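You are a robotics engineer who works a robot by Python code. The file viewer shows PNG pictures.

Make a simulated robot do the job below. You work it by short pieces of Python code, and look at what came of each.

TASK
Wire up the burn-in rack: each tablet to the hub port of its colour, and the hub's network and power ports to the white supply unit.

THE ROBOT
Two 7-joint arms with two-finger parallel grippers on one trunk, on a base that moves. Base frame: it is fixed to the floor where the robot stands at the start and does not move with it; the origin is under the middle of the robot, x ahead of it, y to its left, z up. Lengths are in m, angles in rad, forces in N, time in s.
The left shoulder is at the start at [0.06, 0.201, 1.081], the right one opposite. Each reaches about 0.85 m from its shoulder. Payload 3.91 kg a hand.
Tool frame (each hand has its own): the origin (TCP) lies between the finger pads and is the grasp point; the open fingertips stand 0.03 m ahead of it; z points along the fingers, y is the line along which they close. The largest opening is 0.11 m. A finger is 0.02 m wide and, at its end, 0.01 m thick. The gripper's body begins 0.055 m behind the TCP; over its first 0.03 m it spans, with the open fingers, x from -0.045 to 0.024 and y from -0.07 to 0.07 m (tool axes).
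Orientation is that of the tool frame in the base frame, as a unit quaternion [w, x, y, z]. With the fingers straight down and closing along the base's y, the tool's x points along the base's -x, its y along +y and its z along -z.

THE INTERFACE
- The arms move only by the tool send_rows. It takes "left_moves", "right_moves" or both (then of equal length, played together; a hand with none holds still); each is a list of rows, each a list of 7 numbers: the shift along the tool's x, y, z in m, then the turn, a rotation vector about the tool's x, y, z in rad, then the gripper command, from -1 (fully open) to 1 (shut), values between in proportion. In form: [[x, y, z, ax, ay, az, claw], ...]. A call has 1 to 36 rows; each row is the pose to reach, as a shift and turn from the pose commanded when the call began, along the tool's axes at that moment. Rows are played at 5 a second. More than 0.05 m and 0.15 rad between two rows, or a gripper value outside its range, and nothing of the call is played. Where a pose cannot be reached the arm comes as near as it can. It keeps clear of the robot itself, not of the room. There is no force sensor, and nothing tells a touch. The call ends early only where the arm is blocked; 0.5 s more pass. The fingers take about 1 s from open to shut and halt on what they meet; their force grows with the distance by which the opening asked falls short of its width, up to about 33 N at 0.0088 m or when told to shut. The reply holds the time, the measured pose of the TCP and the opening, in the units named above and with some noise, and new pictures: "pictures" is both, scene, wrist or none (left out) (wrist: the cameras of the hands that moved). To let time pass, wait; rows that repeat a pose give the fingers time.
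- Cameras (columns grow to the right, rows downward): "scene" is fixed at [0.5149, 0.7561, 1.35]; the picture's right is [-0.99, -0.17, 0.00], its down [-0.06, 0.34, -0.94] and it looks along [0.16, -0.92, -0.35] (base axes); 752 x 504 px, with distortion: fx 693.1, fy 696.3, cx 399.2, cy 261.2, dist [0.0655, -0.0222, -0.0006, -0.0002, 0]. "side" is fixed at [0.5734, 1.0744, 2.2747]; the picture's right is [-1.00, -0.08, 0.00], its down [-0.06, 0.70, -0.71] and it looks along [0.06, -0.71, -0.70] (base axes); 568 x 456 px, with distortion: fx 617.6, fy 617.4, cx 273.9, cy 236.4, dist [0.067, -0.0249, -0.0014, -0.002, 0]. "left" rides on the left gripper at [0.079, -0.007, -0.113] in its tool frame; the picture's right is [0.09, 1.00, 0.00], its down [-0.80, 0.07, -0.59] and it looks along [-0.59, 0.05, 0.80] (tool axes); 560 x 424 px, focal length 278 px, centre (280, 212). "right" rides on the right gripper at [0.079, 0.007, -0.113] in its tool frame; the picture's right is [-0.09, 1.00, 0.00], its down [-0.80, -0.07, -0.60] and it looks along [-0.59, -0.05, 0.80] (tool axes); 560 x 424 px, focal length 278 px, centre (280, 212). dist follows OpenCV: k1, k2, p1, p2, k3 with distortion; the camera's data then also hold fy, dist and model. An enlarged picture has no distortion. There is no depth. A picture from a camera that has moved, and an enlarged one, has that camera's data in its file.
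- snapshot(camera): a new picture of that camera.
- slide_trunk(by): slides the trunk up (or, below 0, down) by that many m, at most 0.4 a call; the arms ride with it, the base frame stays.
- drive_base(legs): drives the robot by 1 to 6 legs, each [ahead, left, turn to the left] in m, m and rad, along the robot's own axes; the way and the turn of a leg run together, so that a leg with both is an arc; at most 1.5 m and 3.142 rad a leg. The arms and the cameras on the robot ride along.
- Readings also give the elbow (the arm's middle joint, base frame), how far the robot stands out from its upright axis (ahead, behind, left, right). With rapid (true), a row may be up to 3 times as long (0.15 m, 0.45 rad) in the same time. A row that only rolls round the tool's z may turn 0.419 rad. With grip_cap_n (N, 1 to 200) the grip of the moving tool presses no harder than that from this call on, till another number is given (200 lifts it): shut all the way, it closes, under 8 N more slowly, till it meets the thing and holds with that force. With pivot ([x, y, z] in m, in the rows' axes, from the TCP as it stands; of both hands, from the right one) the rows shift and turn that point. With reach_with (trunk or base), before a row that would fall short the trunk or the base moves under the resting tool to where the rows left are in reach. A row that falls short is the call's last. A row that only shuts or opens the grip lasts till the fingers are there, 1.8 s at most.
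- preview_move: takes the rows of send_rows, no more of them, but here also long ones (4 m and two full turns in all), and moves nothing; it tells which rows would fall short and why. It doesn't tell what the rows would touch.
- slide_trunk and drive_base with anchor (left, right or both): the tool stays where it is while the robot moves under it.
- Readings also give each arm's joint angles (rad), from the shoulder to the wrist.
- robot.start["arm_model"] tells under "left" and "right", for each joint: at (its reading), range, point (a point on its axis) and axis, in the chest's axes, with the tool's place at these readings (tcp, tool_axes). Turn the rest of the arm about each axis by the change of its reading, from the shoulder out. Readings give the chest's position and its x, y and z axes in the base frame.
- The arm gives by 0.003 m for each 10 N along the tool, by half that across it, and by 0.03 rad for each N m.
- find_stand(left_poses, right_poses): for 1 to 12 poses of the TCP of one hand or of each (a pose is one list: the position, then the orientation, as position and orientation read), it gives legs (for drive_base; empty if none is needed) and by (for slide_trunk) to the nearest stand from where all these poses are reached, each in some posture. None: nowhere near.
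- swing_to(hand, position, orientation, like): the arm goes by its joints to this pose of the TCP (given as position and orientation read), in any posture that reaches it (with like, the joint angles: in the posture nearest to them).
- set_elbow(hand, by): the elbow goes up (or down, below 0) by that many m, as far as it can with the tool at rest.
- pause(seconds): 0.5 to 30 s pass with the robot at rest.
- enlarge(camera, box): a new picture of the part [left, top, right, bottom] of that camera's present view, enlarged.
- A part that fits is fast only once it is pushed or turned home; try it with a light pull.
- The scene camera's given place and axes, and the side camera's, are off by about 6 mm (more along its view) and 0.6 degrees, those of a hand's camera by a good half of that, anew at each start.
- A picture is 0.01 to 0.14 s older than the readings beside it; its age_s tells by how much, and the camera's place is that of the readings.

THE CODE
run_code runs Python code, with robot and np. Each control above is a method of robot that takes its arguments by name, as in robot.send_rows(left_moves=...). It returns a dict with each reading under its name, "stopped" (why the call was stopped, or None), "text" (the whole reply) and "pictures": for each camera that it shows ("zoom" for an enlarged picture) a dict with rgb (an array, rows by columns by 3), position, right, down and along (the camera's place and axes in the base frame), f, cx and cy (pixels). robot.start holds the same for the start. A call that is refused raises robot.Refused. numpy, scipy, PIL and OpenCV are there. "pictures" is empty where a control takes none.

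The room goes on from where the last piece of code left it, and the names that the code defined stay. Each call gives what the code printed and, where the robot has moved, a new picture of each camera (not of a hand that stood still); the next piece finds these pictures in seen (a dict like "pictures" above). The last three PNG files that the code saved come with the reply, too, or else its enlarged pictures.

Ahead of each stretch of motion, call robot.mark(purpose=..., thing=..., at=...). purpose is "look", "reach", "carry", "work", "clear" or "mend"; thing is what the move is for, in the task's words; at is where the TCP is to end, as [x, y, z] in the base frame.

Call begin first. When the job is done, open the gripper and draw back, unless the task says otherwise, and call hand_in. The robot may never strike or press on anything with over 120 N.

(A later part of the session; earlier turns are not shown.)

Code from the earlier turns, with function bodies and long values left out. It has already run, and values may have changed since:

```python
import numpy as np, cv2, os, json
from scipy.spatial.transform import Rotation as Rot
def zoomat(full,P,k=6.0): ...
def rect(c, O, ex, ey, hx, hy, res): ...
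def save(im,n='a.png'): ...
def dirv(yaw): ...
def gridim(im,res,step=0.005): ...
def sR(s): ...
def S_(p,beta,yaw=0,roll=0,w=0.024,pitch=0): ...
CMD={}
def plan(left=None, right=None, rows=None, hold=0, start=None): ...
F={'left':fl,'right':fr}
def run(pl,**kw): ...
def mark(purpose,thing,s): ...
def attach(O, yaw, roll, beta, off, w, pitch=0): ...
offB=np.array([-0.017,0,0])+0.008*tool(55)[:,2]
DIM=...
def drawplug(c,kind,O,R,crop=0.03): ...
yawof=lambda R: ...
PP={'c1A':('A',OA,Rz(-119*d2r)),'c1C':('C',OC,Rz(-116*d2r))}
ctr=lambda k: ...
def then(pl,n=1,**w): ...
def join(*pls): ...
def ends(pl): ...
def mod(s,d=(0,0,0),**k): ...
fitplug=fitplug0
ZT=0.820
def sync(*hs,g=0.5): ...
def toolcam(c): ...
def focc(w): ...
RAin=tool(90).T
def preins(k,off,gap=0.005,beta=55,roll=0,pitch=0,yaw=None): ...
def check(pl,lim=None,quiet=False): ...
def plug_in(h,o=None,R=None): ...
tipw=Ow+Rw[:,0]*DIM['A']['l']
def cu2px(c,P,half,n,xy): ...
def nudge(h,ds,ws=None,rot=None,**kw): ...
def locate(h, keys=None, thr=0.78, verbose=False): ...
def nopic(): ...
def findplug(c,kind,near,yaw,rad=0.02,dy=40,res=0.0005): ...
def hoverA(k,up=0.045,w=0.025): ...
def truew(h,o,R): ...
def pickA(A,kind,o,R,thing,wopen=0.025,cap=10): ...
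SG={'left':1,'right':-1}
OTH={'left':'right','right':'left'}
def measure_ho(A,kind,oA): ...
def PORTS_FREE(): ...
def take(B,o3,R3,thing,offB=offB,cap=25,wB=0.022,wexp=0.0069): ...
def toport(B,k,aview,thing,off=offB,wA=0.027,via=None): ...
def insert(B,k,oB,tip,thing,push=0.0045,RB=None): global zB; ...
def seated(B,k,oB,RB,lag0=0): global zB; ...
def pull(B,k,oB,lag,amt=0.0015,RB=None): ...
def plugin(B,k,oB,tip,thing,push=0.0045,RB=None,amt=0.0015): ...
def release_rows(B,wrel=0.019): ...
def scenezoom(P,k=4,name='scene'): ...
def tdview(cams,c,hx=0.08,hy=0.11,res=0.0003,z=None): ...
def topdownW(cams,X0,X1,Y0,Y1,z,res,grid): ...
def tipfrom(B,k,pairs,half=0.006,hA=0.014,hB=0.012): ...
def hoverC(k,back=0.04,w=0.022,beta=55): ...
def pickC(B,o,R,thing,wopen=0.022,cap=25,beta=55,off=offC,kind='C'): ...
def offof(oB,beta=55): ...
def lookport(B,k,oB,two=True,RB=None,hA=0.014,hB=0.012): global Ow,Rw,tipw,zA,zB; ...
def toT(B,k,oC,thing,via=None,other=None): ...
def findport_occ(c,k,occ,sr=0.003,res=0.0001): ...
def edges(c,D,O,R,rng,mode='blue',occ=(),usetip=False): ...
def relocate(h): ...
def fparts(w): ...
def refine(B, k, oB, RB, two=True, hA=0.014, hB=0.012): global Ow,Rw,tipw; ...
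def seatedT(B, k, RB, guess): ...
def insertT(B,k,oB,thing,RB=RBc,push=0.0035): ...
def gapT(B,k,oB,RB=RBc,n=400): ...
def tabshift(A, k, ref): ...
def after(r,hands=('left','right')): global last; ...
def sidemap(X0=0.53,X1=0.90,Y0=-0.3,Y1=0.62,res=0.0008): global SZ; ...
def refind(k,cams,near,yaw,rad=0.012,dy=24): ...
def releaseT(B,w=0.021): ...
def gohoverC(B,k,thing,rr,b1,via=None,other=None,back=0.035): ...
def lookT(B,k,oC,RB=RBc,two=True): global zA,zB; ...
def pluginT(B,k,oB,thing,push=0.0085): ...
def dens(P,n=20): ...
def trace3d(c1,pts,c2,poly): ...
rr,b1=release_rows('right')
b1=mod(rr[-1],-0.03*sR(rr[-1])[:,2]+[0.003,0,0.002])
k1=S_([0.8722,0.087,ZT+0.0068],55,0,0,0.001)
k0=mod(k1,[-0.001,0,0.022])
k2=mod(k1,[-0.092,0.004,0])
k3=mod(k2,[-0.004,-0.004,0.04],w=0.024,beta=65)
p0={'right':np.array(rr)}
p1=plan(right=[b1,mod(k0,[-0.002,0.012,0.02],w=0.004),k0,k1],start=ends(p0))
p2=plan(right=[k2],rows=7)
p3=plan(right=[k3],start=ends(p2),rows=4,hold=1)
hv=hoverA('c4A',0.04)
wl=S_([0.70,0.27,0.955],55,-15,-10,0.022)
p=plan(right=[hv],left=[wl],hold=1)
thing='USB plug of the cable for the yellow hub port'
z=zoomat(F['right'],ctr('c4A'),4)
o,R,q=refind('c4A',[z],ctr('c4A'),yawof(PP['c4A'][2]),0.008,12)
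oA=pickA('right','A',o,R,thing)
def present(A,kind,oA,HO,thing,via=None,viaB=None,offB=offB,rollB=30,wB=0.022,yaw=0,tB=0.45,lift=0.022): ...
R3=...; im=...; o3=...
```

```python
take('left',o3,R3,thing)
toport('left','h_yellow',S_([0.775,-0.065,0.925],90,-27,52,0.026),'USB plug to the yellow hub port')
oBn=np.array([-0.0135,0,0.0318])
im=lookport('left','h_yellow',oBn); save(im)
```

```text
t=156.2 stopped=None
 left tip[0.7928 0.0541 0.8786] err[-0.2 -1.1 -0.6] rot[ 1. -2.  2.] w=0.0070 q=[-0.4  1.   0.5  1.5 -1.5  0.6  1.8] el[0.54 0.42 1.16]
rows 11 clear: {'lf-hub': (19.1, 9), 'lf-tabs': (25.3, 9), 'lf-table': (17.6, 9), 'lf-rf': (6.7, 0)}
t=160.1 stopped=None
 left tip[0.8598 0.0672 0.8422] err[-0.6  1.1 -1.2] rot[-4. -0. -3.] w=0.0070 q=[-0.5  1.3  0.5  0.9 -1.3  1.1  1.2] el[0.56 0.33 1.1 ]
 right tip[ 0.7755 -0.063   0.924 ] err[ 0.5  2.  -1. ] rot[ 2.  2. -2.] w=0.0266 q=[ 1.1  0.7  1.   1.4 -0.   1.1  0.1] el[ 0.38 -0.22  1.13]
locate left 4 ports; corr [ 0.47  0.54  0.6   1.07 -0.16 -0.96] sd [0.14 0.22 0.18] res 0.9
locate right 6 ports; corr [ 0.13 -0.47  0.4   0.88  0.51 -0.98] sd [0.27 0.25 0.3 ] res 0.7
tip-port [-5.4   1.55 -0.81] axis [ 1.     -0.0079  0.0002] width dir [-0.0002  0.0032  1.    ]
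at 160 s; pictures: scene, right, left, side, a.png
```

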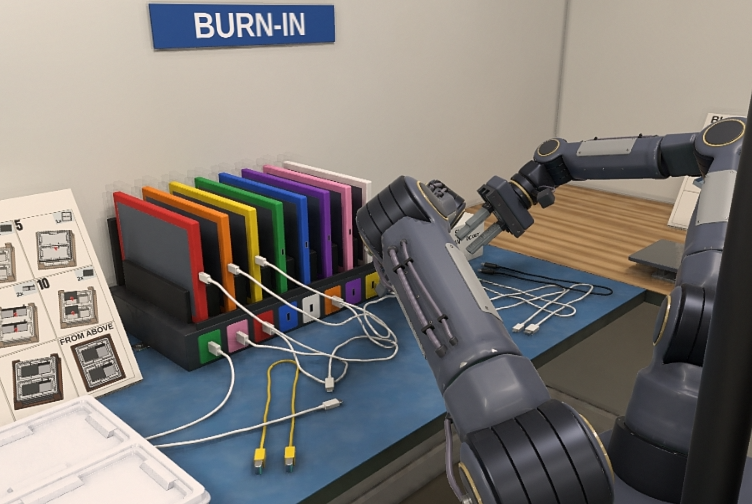

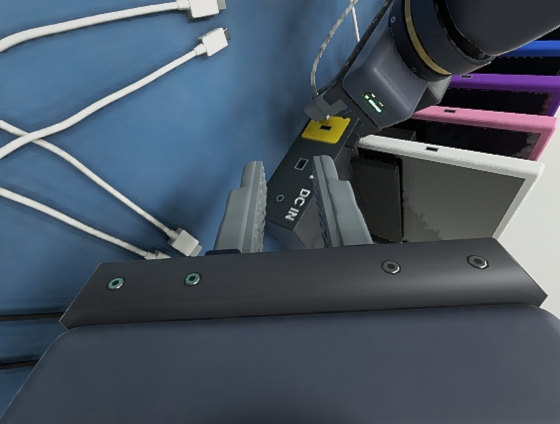

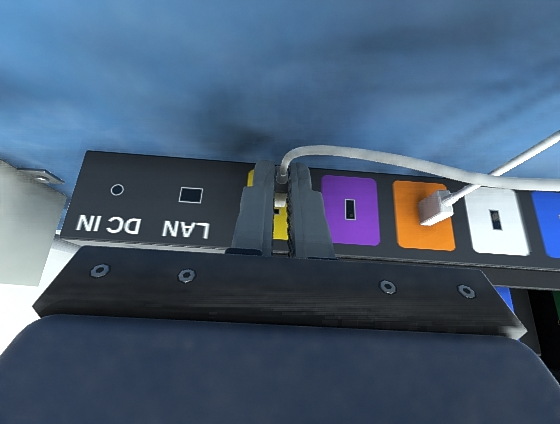

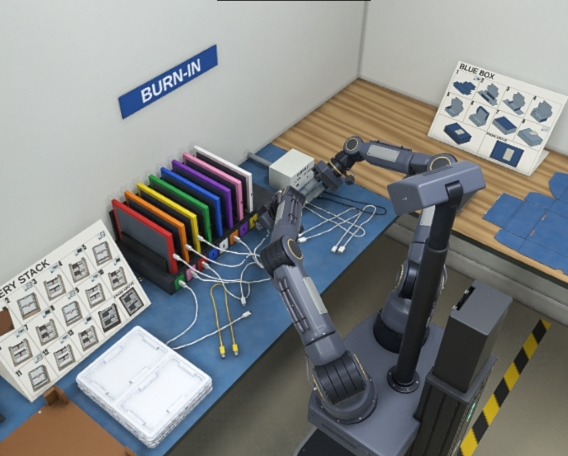

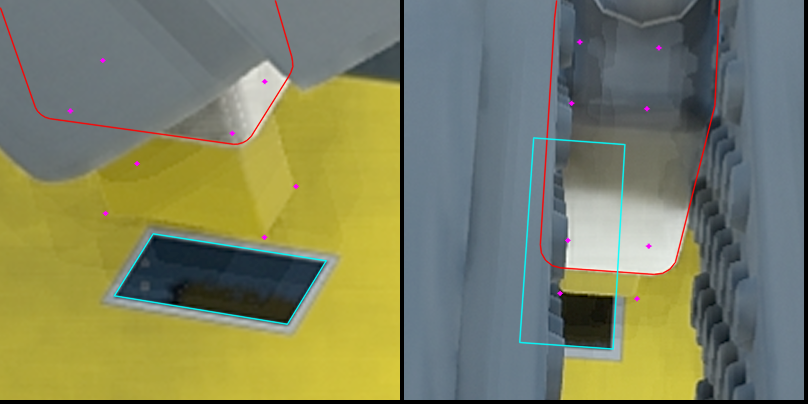

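```python
ok=plugin('left','h_yellow',oBn,tipw,'USB plug into the yellow hub port')
```

```text
t=162.2 stopped=None
 left tip[0.8732 0.0656 0.843 ] err[-5.9 -0.1 -0.7] rot[ 1. 11.  5.] w=0.0070 q=[-0.5  1.3  0.5  0.8 -1.3  1.1  1.1] el[0.56 0.32 1.08]
locate left 4 ports; corr [ 1.21  0.33  0.62  2.14 -0.2  -1.45] sd [0.13 0.22 0.17] res 0.9
front-port [-0.12 -0.14 -0.05] lag 4.7
t=162.9 stopped=None
 left tip[0.8745 0.0645 0.8443] err[ 1.5 -1.2  0.6] rot[1. 3. 5.] w=0.0070 q=[-0.5  1.3  0.5  0.8 -1.3  1.1  1.1] el[0.56 0.32 1.09]
locate left 4 ports; corr [ 0.05  1.35 -0.74  1.39  0.14 -0.55] sd [0.13 0.21 0.17] res 0.6
front-port [-0.06 -0.1  -0.1 ] lag -1.6
FAST
at 163 s; pictures: scene, left, side, a.png
```

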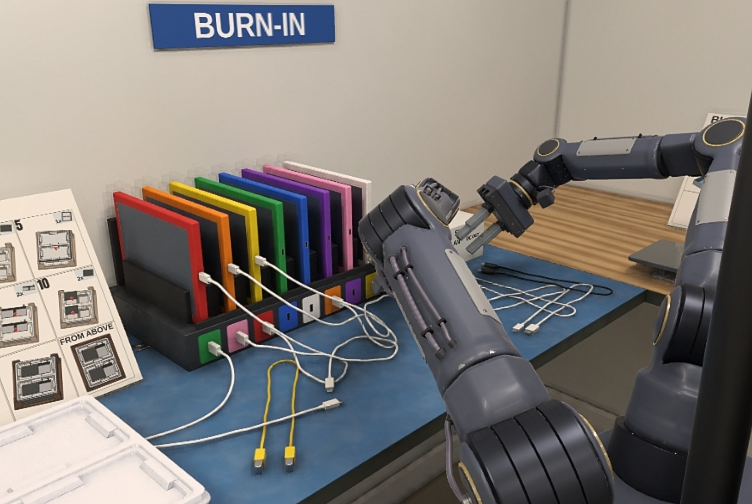

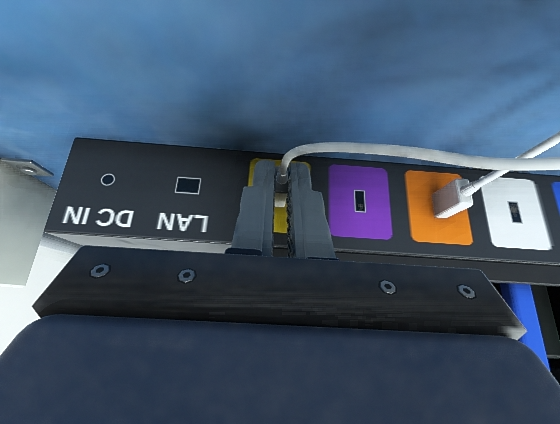

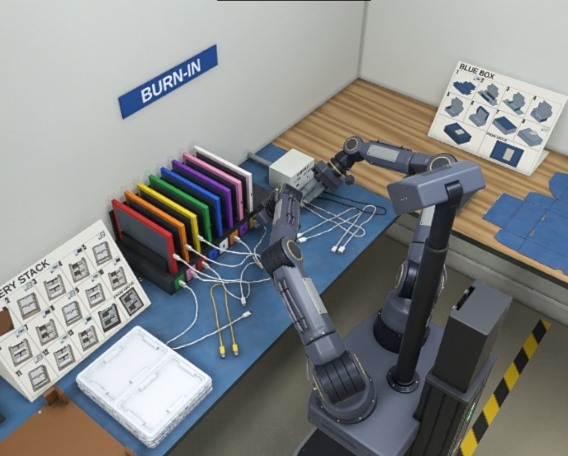

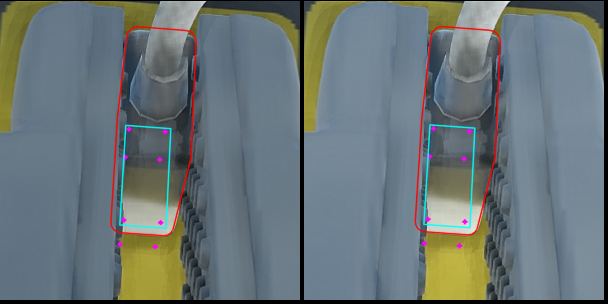

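```python
def planview(cams,O,yaw,ha=0.035,hw=0.035,res=0.00015,z=None,fing=None):
    a=dirv(yaw); w=np.cross([0,0,1],a); P=np.r_[O[:2],ZT+0.005 if z is None else z]
    im=gridim(rect(cams,P,-w,-a,hw,ha,res),res)
    if fing is not None:
        H,Wd=im.shape[:2]
        for (a0,a1,w0,w1) in fing: cv2.rectangle(im,(int(Wd//2-w0/res),int(H//2-a0/res)),(int(Wd//2-w1/res),int(H//2-a1/res)),(0,255,0),1)
    return im
rr,b1=release_rows('left'); wl=S_([0.715,0.235,0.96],55,-10,-10,0.022); hv=hoverA('c6A',0.04,0.022)
p0={'left':np.array(rr),'right':np.array([CMD['right']]*2)}
p=plan(left=[(0.15,b1),(0.35,mod(b1,[-0.04,0.03,0.06])),(0.7,wl)],right=[(0.1,CMD['right']),(0.65,mod(hv,[0.01,-0.035,0.035],yaw=35,roll=12)),(1.0,hv)],start=ends(p0),hold=1); check(p)
thing='USB plug of the cable for the blue hub port'; mark('reach',thing,hv); run(join(p0,p))
z=zoomat(F['right'],ctr('c6A'),3.5); o,R,q=refind('c6A',[z],ctr('c6A'),65,0.008,12)
save(planview(z,o,yawof(R),fing=[(-.007,.013,.011,.021),(-.007,.013,-.011,-.021)]))
```

```text
rows 23 clear: {'lf-hub': (8.2, 0), 'lf-tabs': (14.3, 0), 'lf-table': (22.0, 0)}
t=168.9 stopped=None
 left tip[0.7156 0.2333 0.9597] err[ 0.6 -1.7 -0.3] rot[ 3. -2.  7.] w=0.0216 q=[-0.1  0.5  0.7  1.8 -1.1  0.8  1.2] el[0.43 0.55 1.24]
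 right tip[0.7249 0.0276 0.8635] err[-0.3  0.   2. ] rot[-1.  7. -3.] w=0.0274 q=[ 0.5  0.7  0.9  1.5 -0.9  1.4 -0.5] el[ 0.48 -0.15  1.16]
c6A [0.7238 0.0257 0.8238] 64.8 (1.24, 85, 0.71)
at 169 s; pictures: scene, right, left, side, a.png
```

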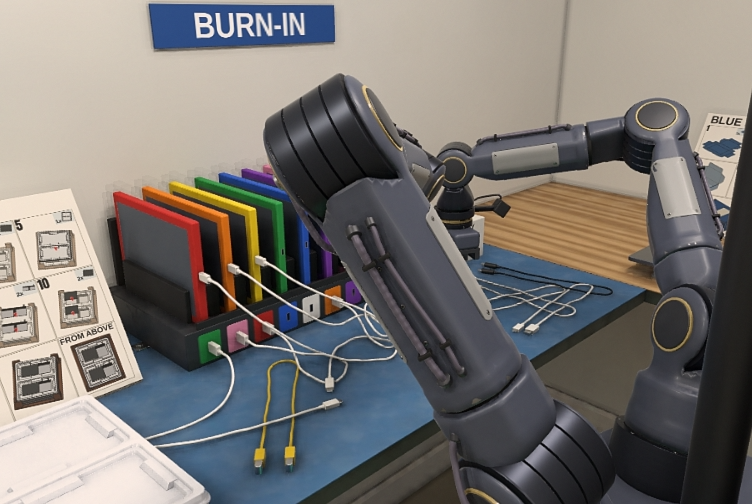

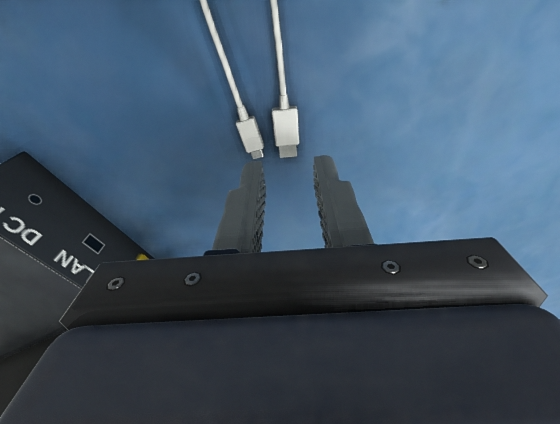

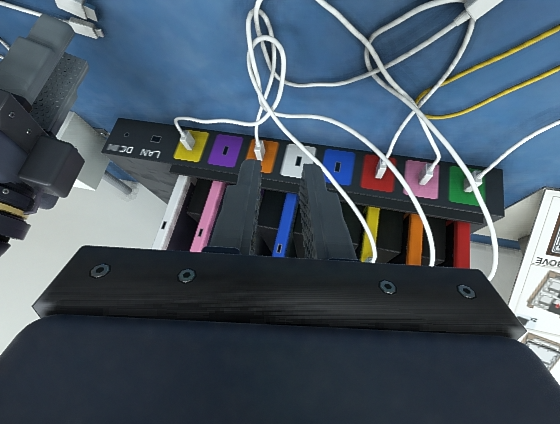

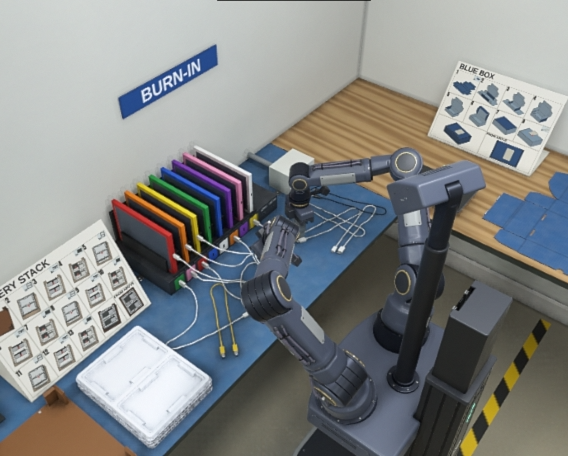

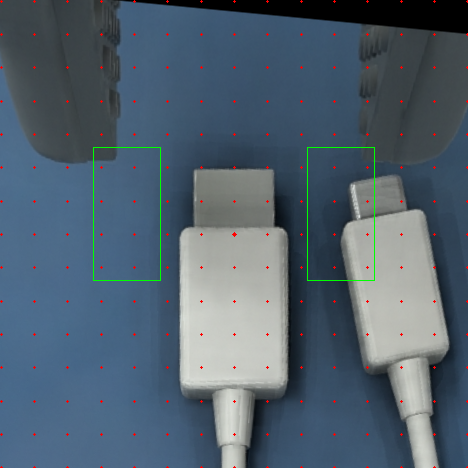

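```python
def pickA(A,kind,o,R,thing,wopen=0.025,cap=10,slide=0.0,side=0.0,aoff=0.003):
    o,R=truew(A,o,R); sync(A,g=0.8); T=DIM[kind]['T']; o[2]=ZT+T/2
    g=attach(o,CMD[A][4]+((yawof(R)-CMD[A][4]+180)%360-180),0,90,[aoff,side,-T/2+0.0015],wopen); a=dirv(g[4])
    if slide:
        g1=mod(g,a*slide+[0,0,0.0005]); p=plan(**{A:[mod(g1,[0,0,0.012]),g1]}); p=join(p,plan(**{A:[g]},start=ends(p),rows=5,hold=1))
    else: p=plan(**{A:[mod(g,[0,0,0.012]),g]},hold=1)
    p=then(p,**{A:0.0}); mark('reach',thing,g); r=run(p,grip_cap_n=cap)
    w=r[A+'_grip_width']; z=zoomat(F[A],o-R[:,0]*0.008,4.5)
    oA,RA,q=fitplug([toolcam(z)],kind,[aoff,0,0.0315-T/2],RAin,free=(0,1,5),occ=focc(w),rngs=(.003,.0015,.0005)); print('in hand',oA,q)
    save(drawplug(toolcam(z),kind,oA,RA,0))
    assert abs(w-DIM[kind]['W'])<0.0017,w
    assert aoff-0.004<oA[0]<aoff+0.0025
    return oA
oA=pickA('right','A',o,R,thing,wopen=0.021,slide=0.018,side=0.001)
```

```text
t=172.8 stopped=None
 right tip[0.7235 0.028  0.8211] err[-1.4  0.1 -0.4] rot[ 1. -4.  2.] w=0.0155 q=[ 0.6  0.8  0.9  1.6 -1.   1.3 -0.5] el[ 0.48 -0.15  1.14]
in hand [ 0.0033 -0.0001  0.0277] (95, 0.54)
at 173 s; pictures: scene, right, side, a.png
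```

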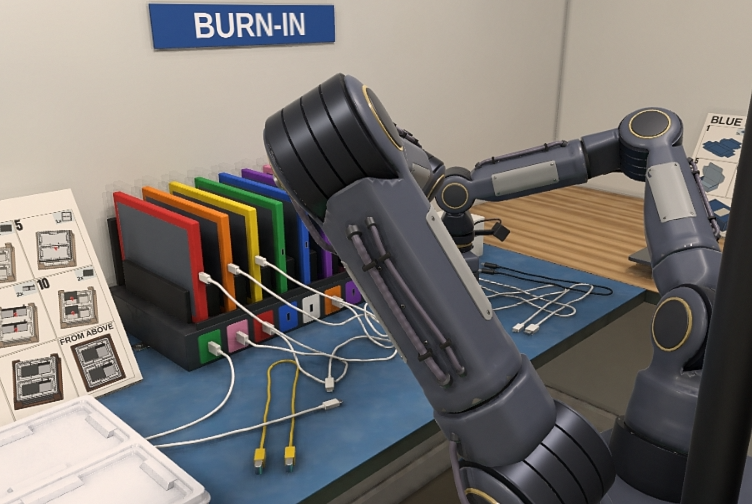

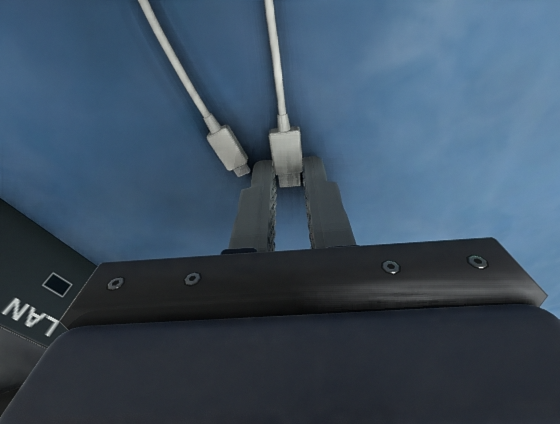

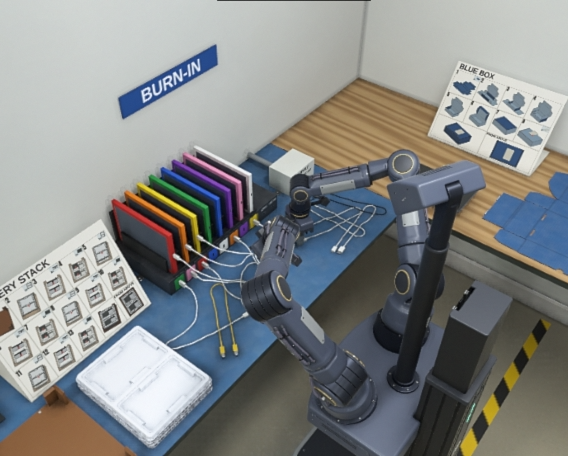

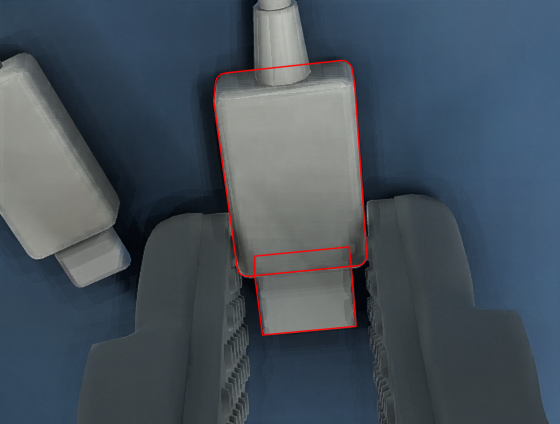

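```python
o3,R3,im=present('right','A',oA,np.array([0.785,0.085,ZT+0.075]),thing,tB=0.3,viaB=[(0.78,S_([0.74,0.135,0.94],55,-3,-25,0.022))]); save(im)
```

```text
rows 21 clear: {'rf-table': (4.2, 0), 'lf-rf': (14.8, 19)}
t=177.2 stopped=None
 left tip[0.754  0.0914 0.9117] err[-1.4 -2.6  1.1] rot[3. 4. 0.] w=0.0216 q=[-0.4  0.8  0.5  1.6 -1.4  0.6  1.8] el[0.51 0.45 1.2 ]
 right tip[0.7881 0.0876 0.8942] err[-0.3  0.6  0.3] rot[-2. -5.  1.] w=0.0154 q=[ 0.8  1.   1.1  1.2 -0.1  1.3  0. ] el[ 0.49 -0.2   1.05]
locate right 3 ports; corr [ 0.75 -0.7  -0.34  0.37  0.6  -0.22] sd [0.4  0.45 0.31] res 0.9
locate left 4 ports; corr [ 1.33  1.01 -0.15  0.95 -0.13  0.55] sd [0.23 0.29 0.29] res 0.8
held [ 0.0033 -0.      0.0277] (89, 0.34) world [0.7854 0.0844 0.8952] [ 0.5 -1.2 58.6] (115, 0.31) shift [-0.2 -0.5  0.2]
at 178 s; pictures: scene, right, left, side, a.png
```

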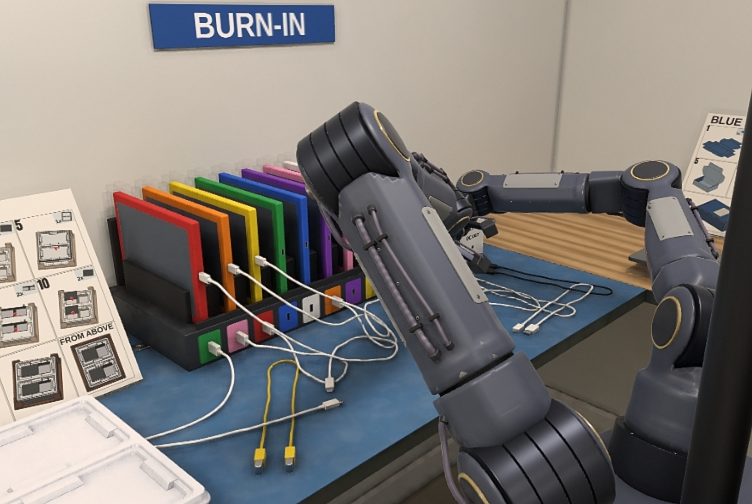

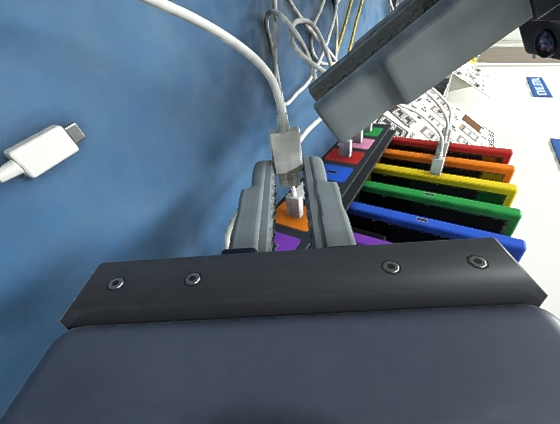

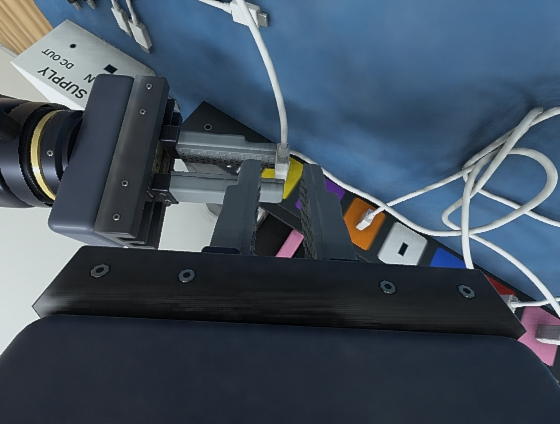

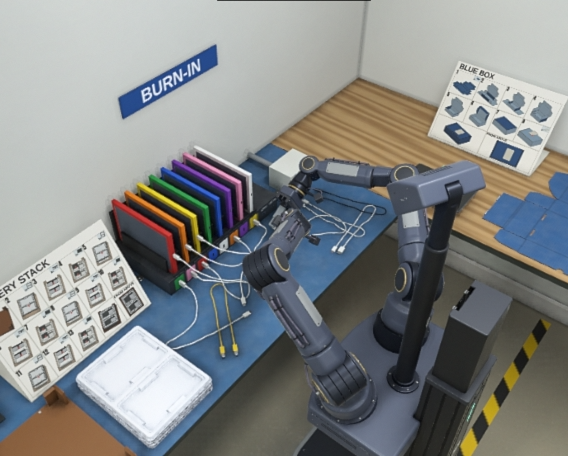

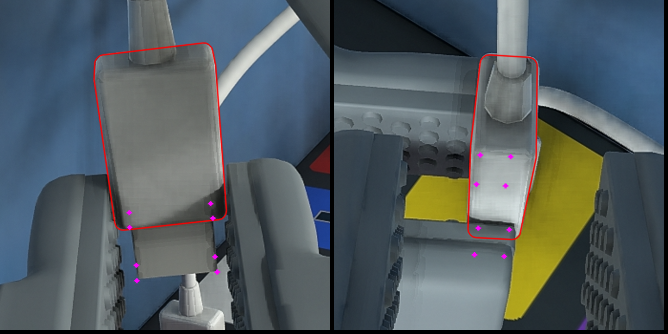

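```python
def toport(B,k,aview,thing,off=offB,wA=0.027,via=None,fin=None,tA=0.25,kind=None):
    A=OTH[B]; s=SG[A]; pi_=preins(k,off)
    a0=mod(CMD[A],w=wA); a1=mod(a0,-0.03*sR(a0)[:,2]+[0.004,0,0])
    p0={A:np.array([a0]),B:np.array([CMD[B]])}
    near=mod(pi_,[-0.025,-0.004*s,0.008],roll=5*s) if fin is None else mod(pi_,fin)
    p=plan(**{A:[(tA,a1),(0.8,aview)],B:[(tA+0.06,CMD[B])]+(via or [])+[(0.82,near),(1.0,pi_)]},start=ends(p0),hold=1)
    check(p); mark('carry',thing,pi_); run(join(p0,p))
take('left',o3,R3,thing)
toport('left','h_blue',S_([0.78,0.045,0.93],90,-16,52,0.026),'USB plug to the blue hub port',via=[(0.5,S_([0.832,0.165,0.908],55,0,-8,0)),(0.68,S_([0.85,0.255,0.9],55,0,0,0))],fin=[-0.004,0,0.022],tA=0.18)
im=lookport('left','h_blue',oBn); save(im)
```

```text
t=180.5 stopped=None
 left tip[0.7728 0.0785 0.888 ] err[-0.2 -2.4 -1.5] rot[ 0. -3.  3.] w=0.0068 q=[-0.4  0.9  0.5  1.6 -1.5  0.6  1.9] el[0.52 0.44 1.19]
rows 16 clear: {'lf-hub': (18.6, 14), 'lf-tabs': (24.7, 14), 'lf-table': (17.6, 14), 'lf-rf': (6.9, 0)}
t=184.8 stopped=None
 left tip[0.8614 0.2632 0.8433] err[ 0.6 -2.5  0. ] rot[-1. -1.  1.] w=0.0068 q=[-0.2  0.9  0.4  1.5 -1.3  0.8  1.2] el[0.54 0.48 1.17]
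 right tip[0.7788 0.045  0.9297] err[-1.2 -0.  -0.3] rot[-0. -8.  1.] w=0.0276 q=[ 0.9  0.7  1.1  1.4 -0.1  1.1  0.2] el[ 0.43 -0.21  1.12]
locate left 2 ports; corr [-1.1   1.58 -0.47  0.2   0.18 -0.  ] sd [0.33 0.25 0.23] res 0.6
locate right 7 ports; corr [ 0.7   0.03  0.29 -0.42 -0.24 -0.52] sd [0.32 0.23 0.26] res 0.5
tip-port [-5.89 -0.89 -0.74] axis [ 1.     -0.0023  0.001 ] width dir [-0.001   0.0013  1.    ]
at 185 s; pictures: scene, right, left, side, a.png
```

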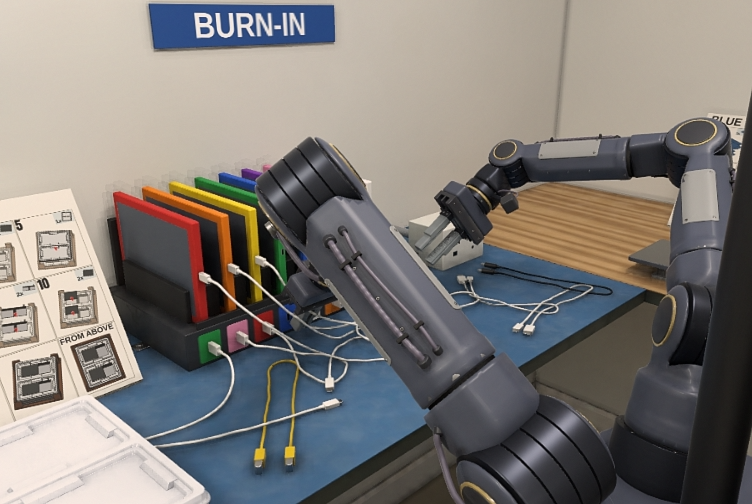

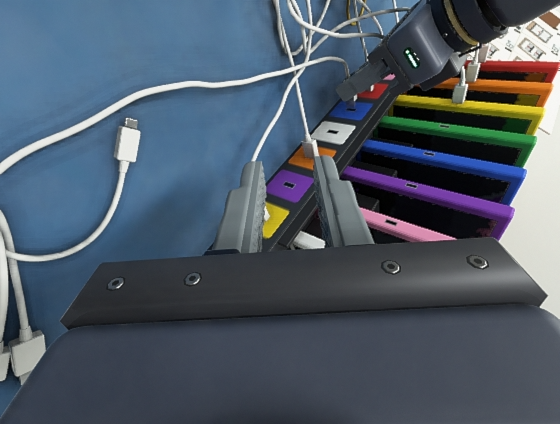

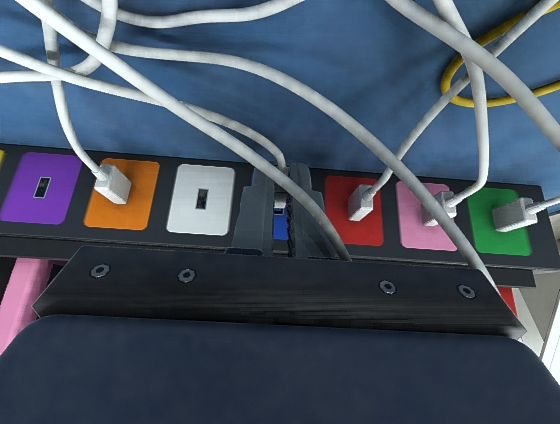

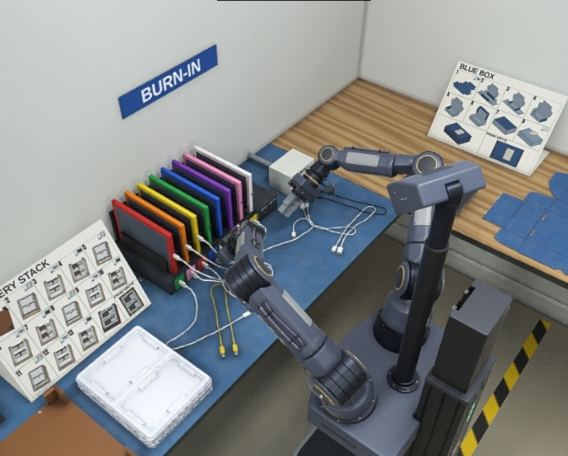

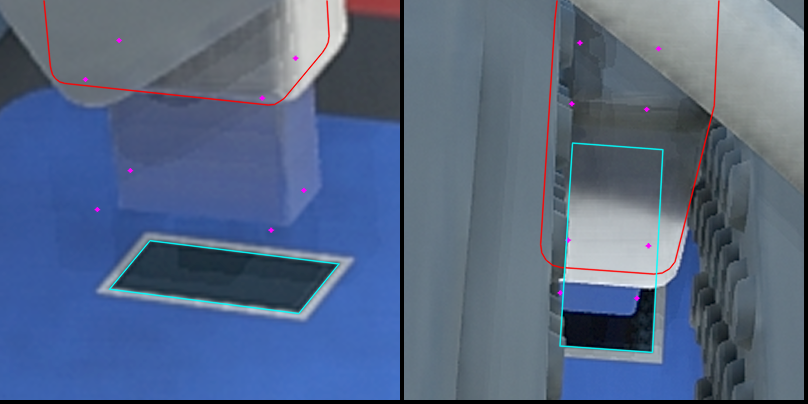

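```python
t,oB=tipfrom('left','h_blue',[((322,186),(638,316)),((290,226),(560,311))])
ok=plugin('left','h_blue',oB,t,'USB plug into the blue hub port')
save(sidemap(Y0=-0.33,Y1=0.45),'b.png')
```

```text
[-6.22  1.5   6.48] 0.01
[-6.27 -3.06  6.55] 0.01
tip-port [-6.24 -0.78  0.51] in hand [-0.0139  0.0001  0.0306]
t=187.1 stopped=None
 left tip[0.8757 0.265  0.8413] err[-4.5 -0.7 -1.1] rot[-1. 10.  5.] w=0.0068 q=[-0.2  0.9  0.4  1.4 -1.3  0.8  1.2] el[0.55 0.48 1.16]
locate left 2 ports; corr [-0.49  0.62  0.96  0.34 -0.14 -0.23] sd [0.3  0.23 0.23] res 0.8
front-port [-0.24  0.14 -0.19] lag 4.8
t=188.3 stopped=None
 left tip[0.876  0.2649 0.8423] err[ 2.2 -0.8 -0.1] rot[-3. -4.  2.] w=0.0068 q=[-0.2  0.9  0.4  1.4 -1.3  0.8  1.2] el[0.55 0.48 1.16]
locate left 2 ports; corr [-0.66  0.77 -0.35  0.67  0.12 -0.24] sd [0.3  0.23 0.22] res 0.9
front-port [-0.23  0.18 -0.34] lag -1.5
FAST
at 188 s; pictures: scene, left, side, a.png, b.png
```

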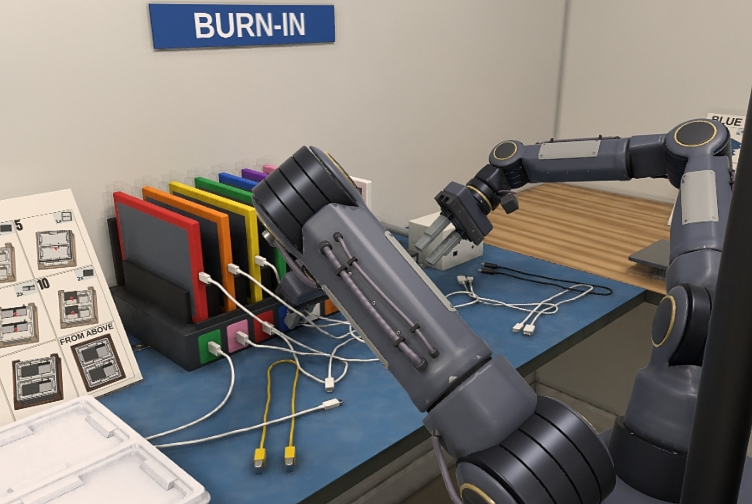

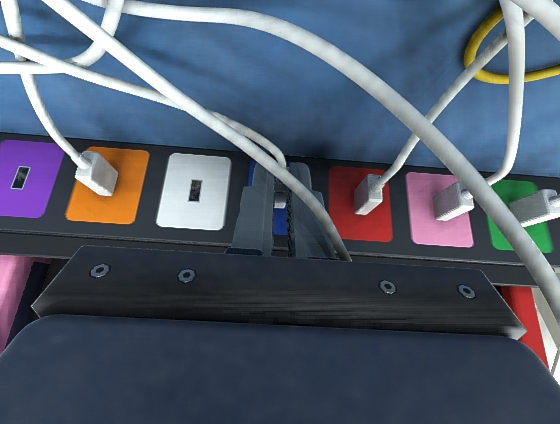

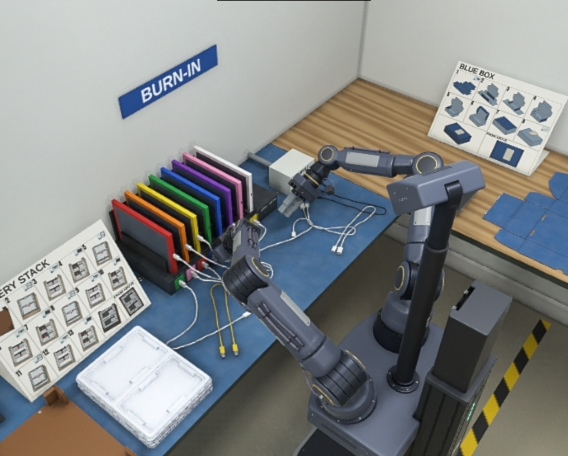

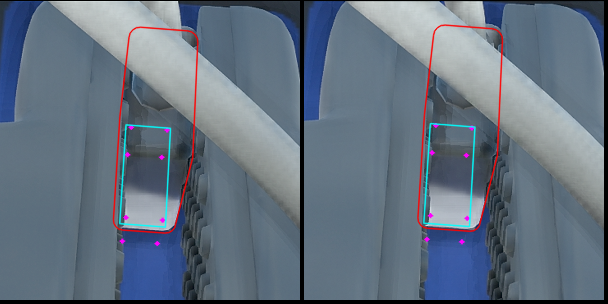

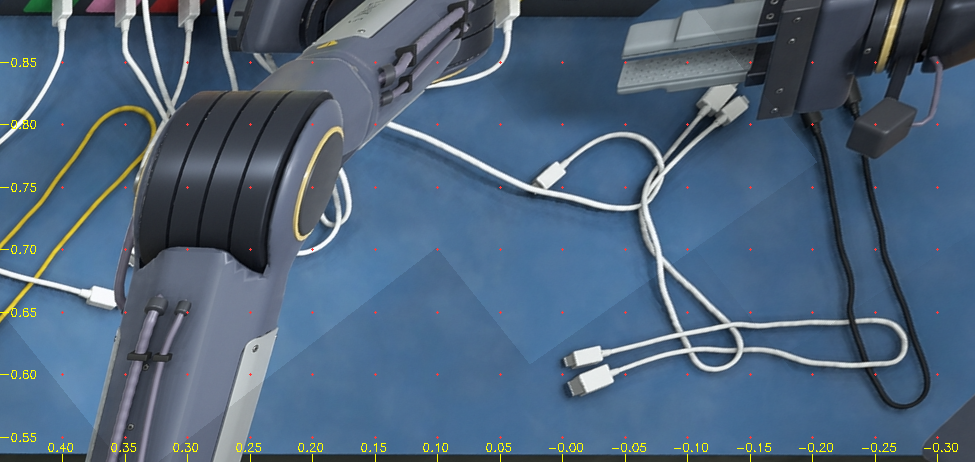

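```python
z=zoomat(F['right'],np.array([0.82,-0.128,ZT]),4); refind('c7A',SZ,[0.82,-0.124],-40,0.012,20)
rr,b1=release_rows('left'); wl=S_([0.735,0.17,0.965],55,-10,-10,0.022); hv=hoverA('c7A',0.04,0.022)
p0={'left':np.array(rr),'right':np.array([CMD['right']]*2)}
p=plan(left=[(0.2,mod(rr[-1],[-0.008,0,0.035])),(0.5,mod(rr[-1],[-0.035,-0.02,0.105])),(1.0,wl)],right=[(0.65,mod(hv,[-0.02,0.03,0.04],yaw=-33,roll=14)),(1.0,hv)],start=ends(p0),hold=1); check(p)
thing='USB plug of the cable for the purple hub port'; mark('reach',thing,hv); run(join(p0,p)); locate('right',PORTS_FREE())
z=zoomat(F['right'],ctr('c7A'),3.5); o,R,q=refind('c7A',[z],ctr('c7A'),yawof(PP['c7A'][2]),0.008,16)
save(planview(z,o,yawof(R),fing=[(-.007,.013,.011,.021),(-.007,.013,-.011,-.021)]))
```

```text
c7A [ 0.8303 -0.1301  0.8238] -40.7 (0.89, 15, 0.18)
rows 12 clear: {'lf-hub': (6.6, 0), 'lf-tabs': (12.8, 0), 'lf-table': (27.3, 0)}
t=192.6 stopped=None
 left tip[0.7344 0.1692 0.9641] err[-0.6 -0.8 -0.9] rot[-0. -3.  2.] w=0.0218 q=[-0.3  0.6  0.7  1.7 -1.1  0.9  1.2] el[0.47 0.5  1.23]
 right tip[ 0.8314 -0.1337  0.8603] err[-1.3 -1.6 -1.2] rot[ 1. -1.  5.] w=0.0218 q=[ 0.4  0.9  0.5  0.8 -0.7  1.5  0.7] el[ 0.52 -0.12  1.12]
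locate right 1 ports; corr [ 1.13  1.21  1.16  0.27 -0.35  0.09] sd [0.61 0.31 0.82] res 0.2
c7A [ 0.8299 -0.1292  0.8238] -40.1 (1.03, 85, 0.5)
at 193 s; pictures: scene, right, left, side, a.png
```

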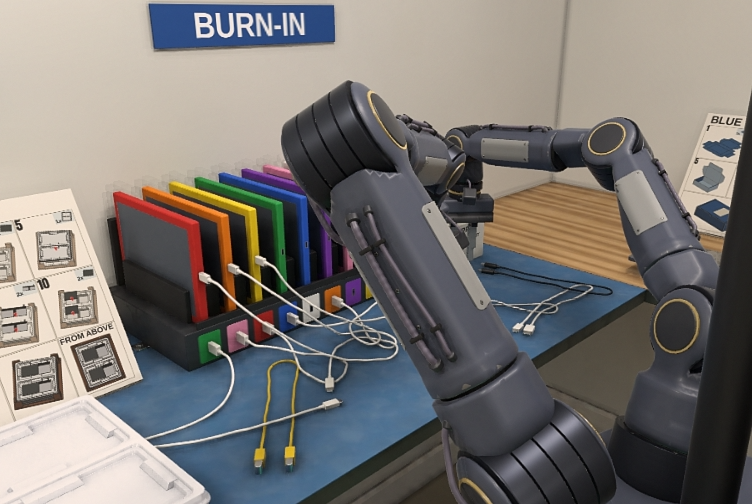

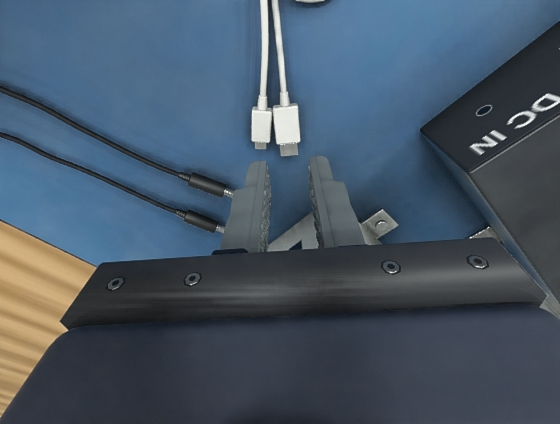

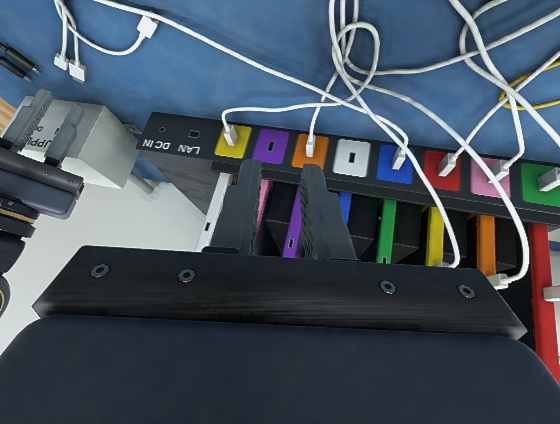

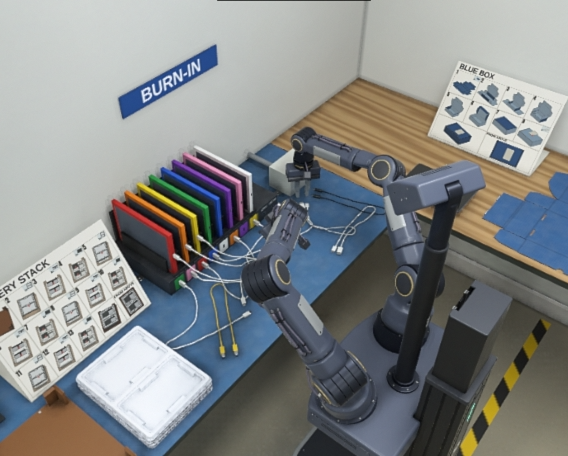

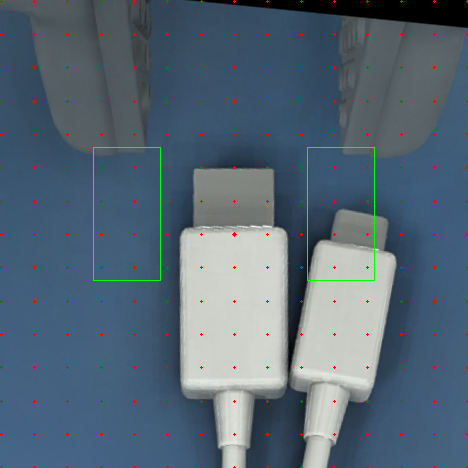

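```python
oA=pickA('right','A',o,R,thing,wopen=0.0218,slide=0.013,side=0.0008)
o3,R3,im=present('right','A',oA,np.array([0.80,0.02,ZT+0.075]),thing,tB=0.3,via=[(0.5,S_([0.81,-0.07,0.885],90,-22,22,0))],viaB=[(0.78,S_([0.755,0.07,0.94],55,-3,-25,0.022))]); save(im,'b.png')
```

```text
t=196.4 stopped=None
 right tip[ 0.8316 -0.1306  0.8203] err[-1.  -0.1 -1.2] rot[-1. -3. -5.] w=0.0113 q=[ 0.4  0.9  0.5  0.9 -0.7  1.4  0.7] el[ 0.52 -0.13  1.11]
in hand [ 0.0065 -0.0001  0.0277] (76, 0.57)
Traceback (most recent call last):
  File "code86", line 2, in <module>
    oA=pickA('right','A',o,R,thing,wopen=0.0218,slide=0.013,side=0.0008)
  File "code81", line 12, in pickA
    assert abs(w-DIM[kind]['W'])<0.0017,w
           ^^^^^^^^^^^^^^^^^^^^^^^^^^^^
AssertionError: 0.0113
at 196 s; pictures: scene, right, side, a.png
```

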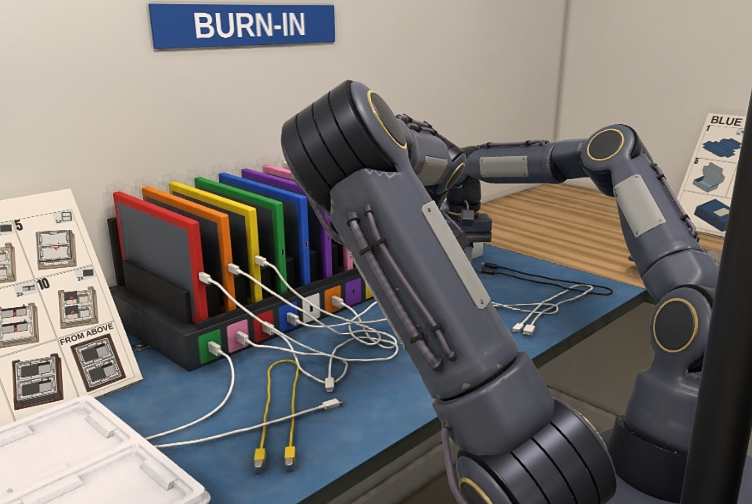

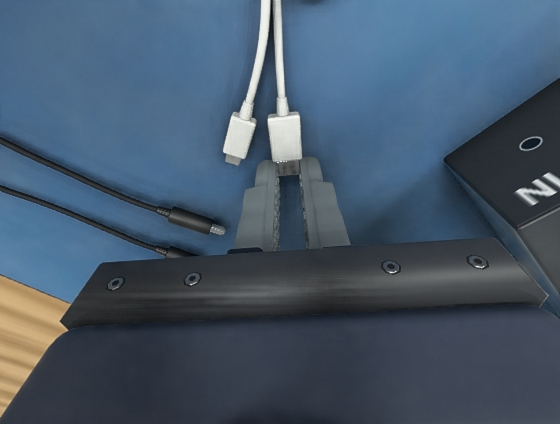

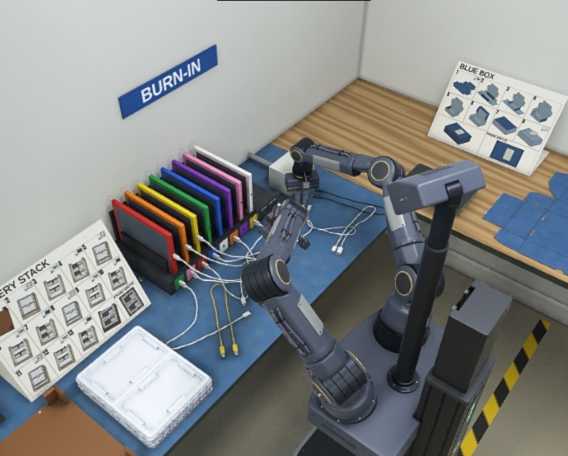

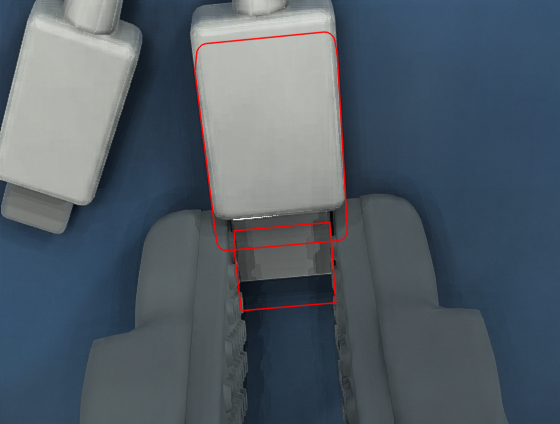

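```python
z=zoomat(F['right'],o-R[:,0]*0.016,4.5)
oA,RA,q=fitplug([toolcam(z)],'A',[0.0105,0,0.0277],RAin,free=(0,1,5),occ=focc(0.0113),rngs=(.003,.0015,.0005)); print(oA,Rot.from_matrix(RAin.T@RA).as_rotvec(degrees=True),q)
assert 0.009<oA[0]<0.0125
o3,R3,im=present('right','A',oA,np.array([0.795,0.02,ZT+0.075]),thing,tB=0.3,via=[(0.5,S_([0.815,-0.07,0.885],90,-22,22,0))],viaB=[(0.78,S_([0.75,0.07,0.94],55,-3,-25,0.022))]); save(im)
```

```text
[ 0.0109 -0.0001  0.0277] [ 0.     -0.      0.3025] (125, 0.52)
rows 16 clear: {'rb-supply': (17.7, 0), 'rf-table': (5.0, 0), 'lf-rf': (22.3, 14)}
t=199.9 stopped=None
 left tip[0.7665 0.0256 0.9096] err[ 1.1 -3.5 -1. ] rot[ 5. -4. -3.] w=0.0218 q=[-0.5  0.9  0.5  1.4 -1.4  0.7  1.8] el[0.53 0.4  1.18]
 right tip[0.8066 0.0233 0.8949] err[0.7 1.3 1.1] rot[ 0. -3.  3.] w=0.0111 q=[ 0.8  1.   1.   1.  -0.1  1.5 -0. ] el[ 0.5  -0.2   1.04]
locate right 5 ports; corr [ 0.33 -0.64 -0.71 -0.7   0.37 -0.46] sd [0.38 0.37 0.26] res 0.5
locate left 3 ports; corr [-0.48  2.41 -0.32  1.22  0.18  0.34] sd [0.26 0.29 0.29] res 0.5
held [ 0.0109 -0.      0.0277] (119, 0.28) world [0.7959 0.0198 0.8954] [-0.7 -0.7 57.8] (150, 0.36) shift [-0.2 -0.7  0.2]
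at 201 s; pictures: scene, right, left, side, a.png
```

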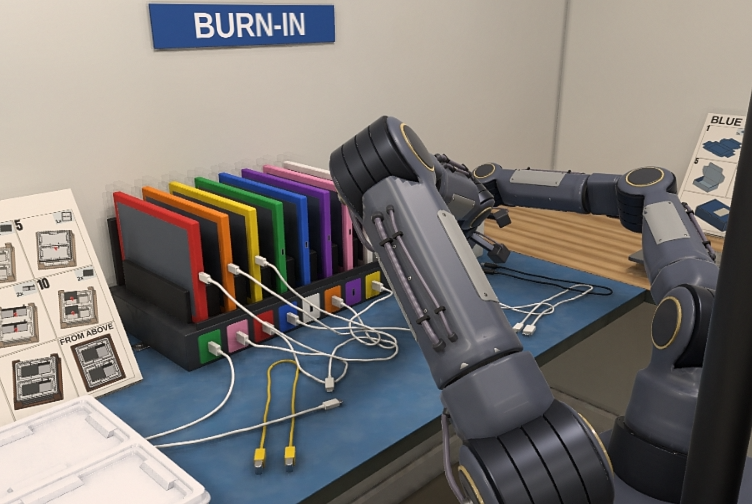

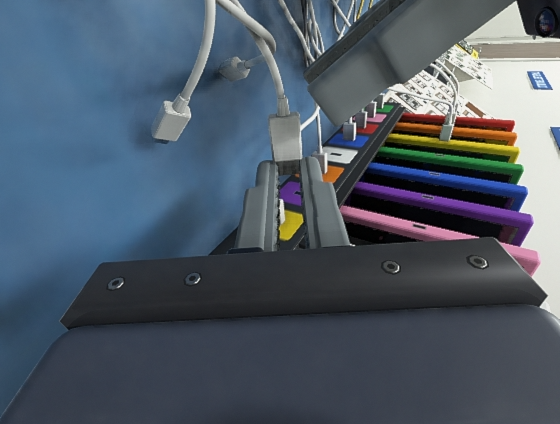

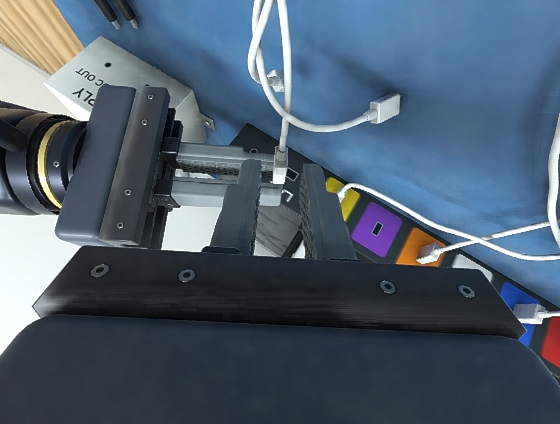

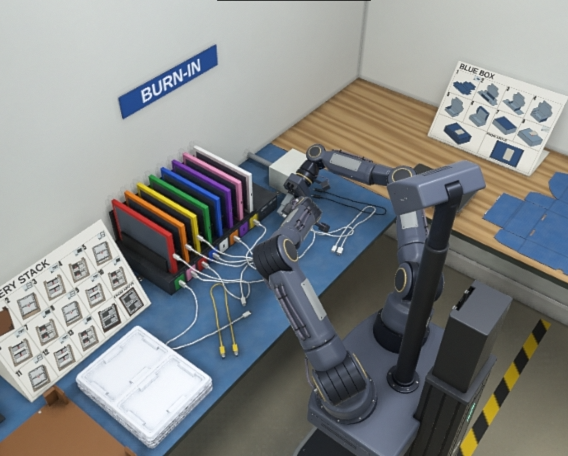

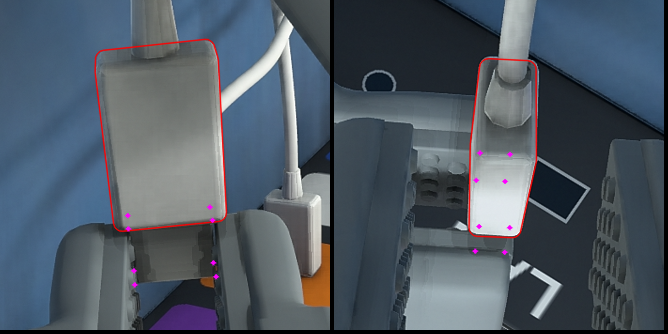

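```python
take('left',o3,R3,thing)
toport('left','h_purple',S_([0.79,-0.05,0.935],90,-22,52,0.026),'USB plug to the purple hub port',via=[(0.6,S_([0.84,0.09,0.895],55,0,-8,0))],fin=[-0.004,0,0.02],tA=0.22,wA=0.024)
im=lookport('left','h_purple',oBn); save(im)
```

```text
t=204.0 stopped=None
 left tip[0.7858 0.0152 0.8905] err[ 2.3 -1.3  0.7] rot[-6.  6.  5.] w=0.0067 q=[-0.5  1.   0.5  1.4 -1.4  0.6  1.8] el[0.54 0.39 1.16]
rows 13 clear: {'lf-hub': (19.0, 11), 'lf-tabs': (25.1, 11), 'lf-table': (17.6, 11), 'lf-rf': (11.7, 0)}
t=207.5 stopped=None
 left tip[0.8593 0.1161 0.8436] err[-1.1  0.2  0.3] rot[-2. -0.  4.] w=0.0067 q=[-0.5  1.2  0.4  1.1 -1.3  1.   1.3] el[0.56 0.37 1.12]
 right tip[ 0.7898 -0.049   0.9356] err[-0.2  1.   0.6] rot[-5. -2.  3.] w=0.0255 q=[ 1.   0.8  1.1  1.2 -0.1  1.2  0.2] el[ 0.41 -0.22  1.11]
locate left 2 ports; corr [ 0.5   0.75 -0.42  1.58  0.05 -0.24] sd [0.14 0.28 0.19] res 0.7
locate right 7 ports; corr [ 0.37 -0.82 -0.42  0.43  0.6  -0.9 ] sd [0.3  0.2  0.28] res 0.6
tip-port [-5.95  1.09 -0.44] axis [1.     0.0007 0.    ] width dir [-0.      0.0004  1.    ]
at 208 s; pictures: scene, right, left, side, a.png
```

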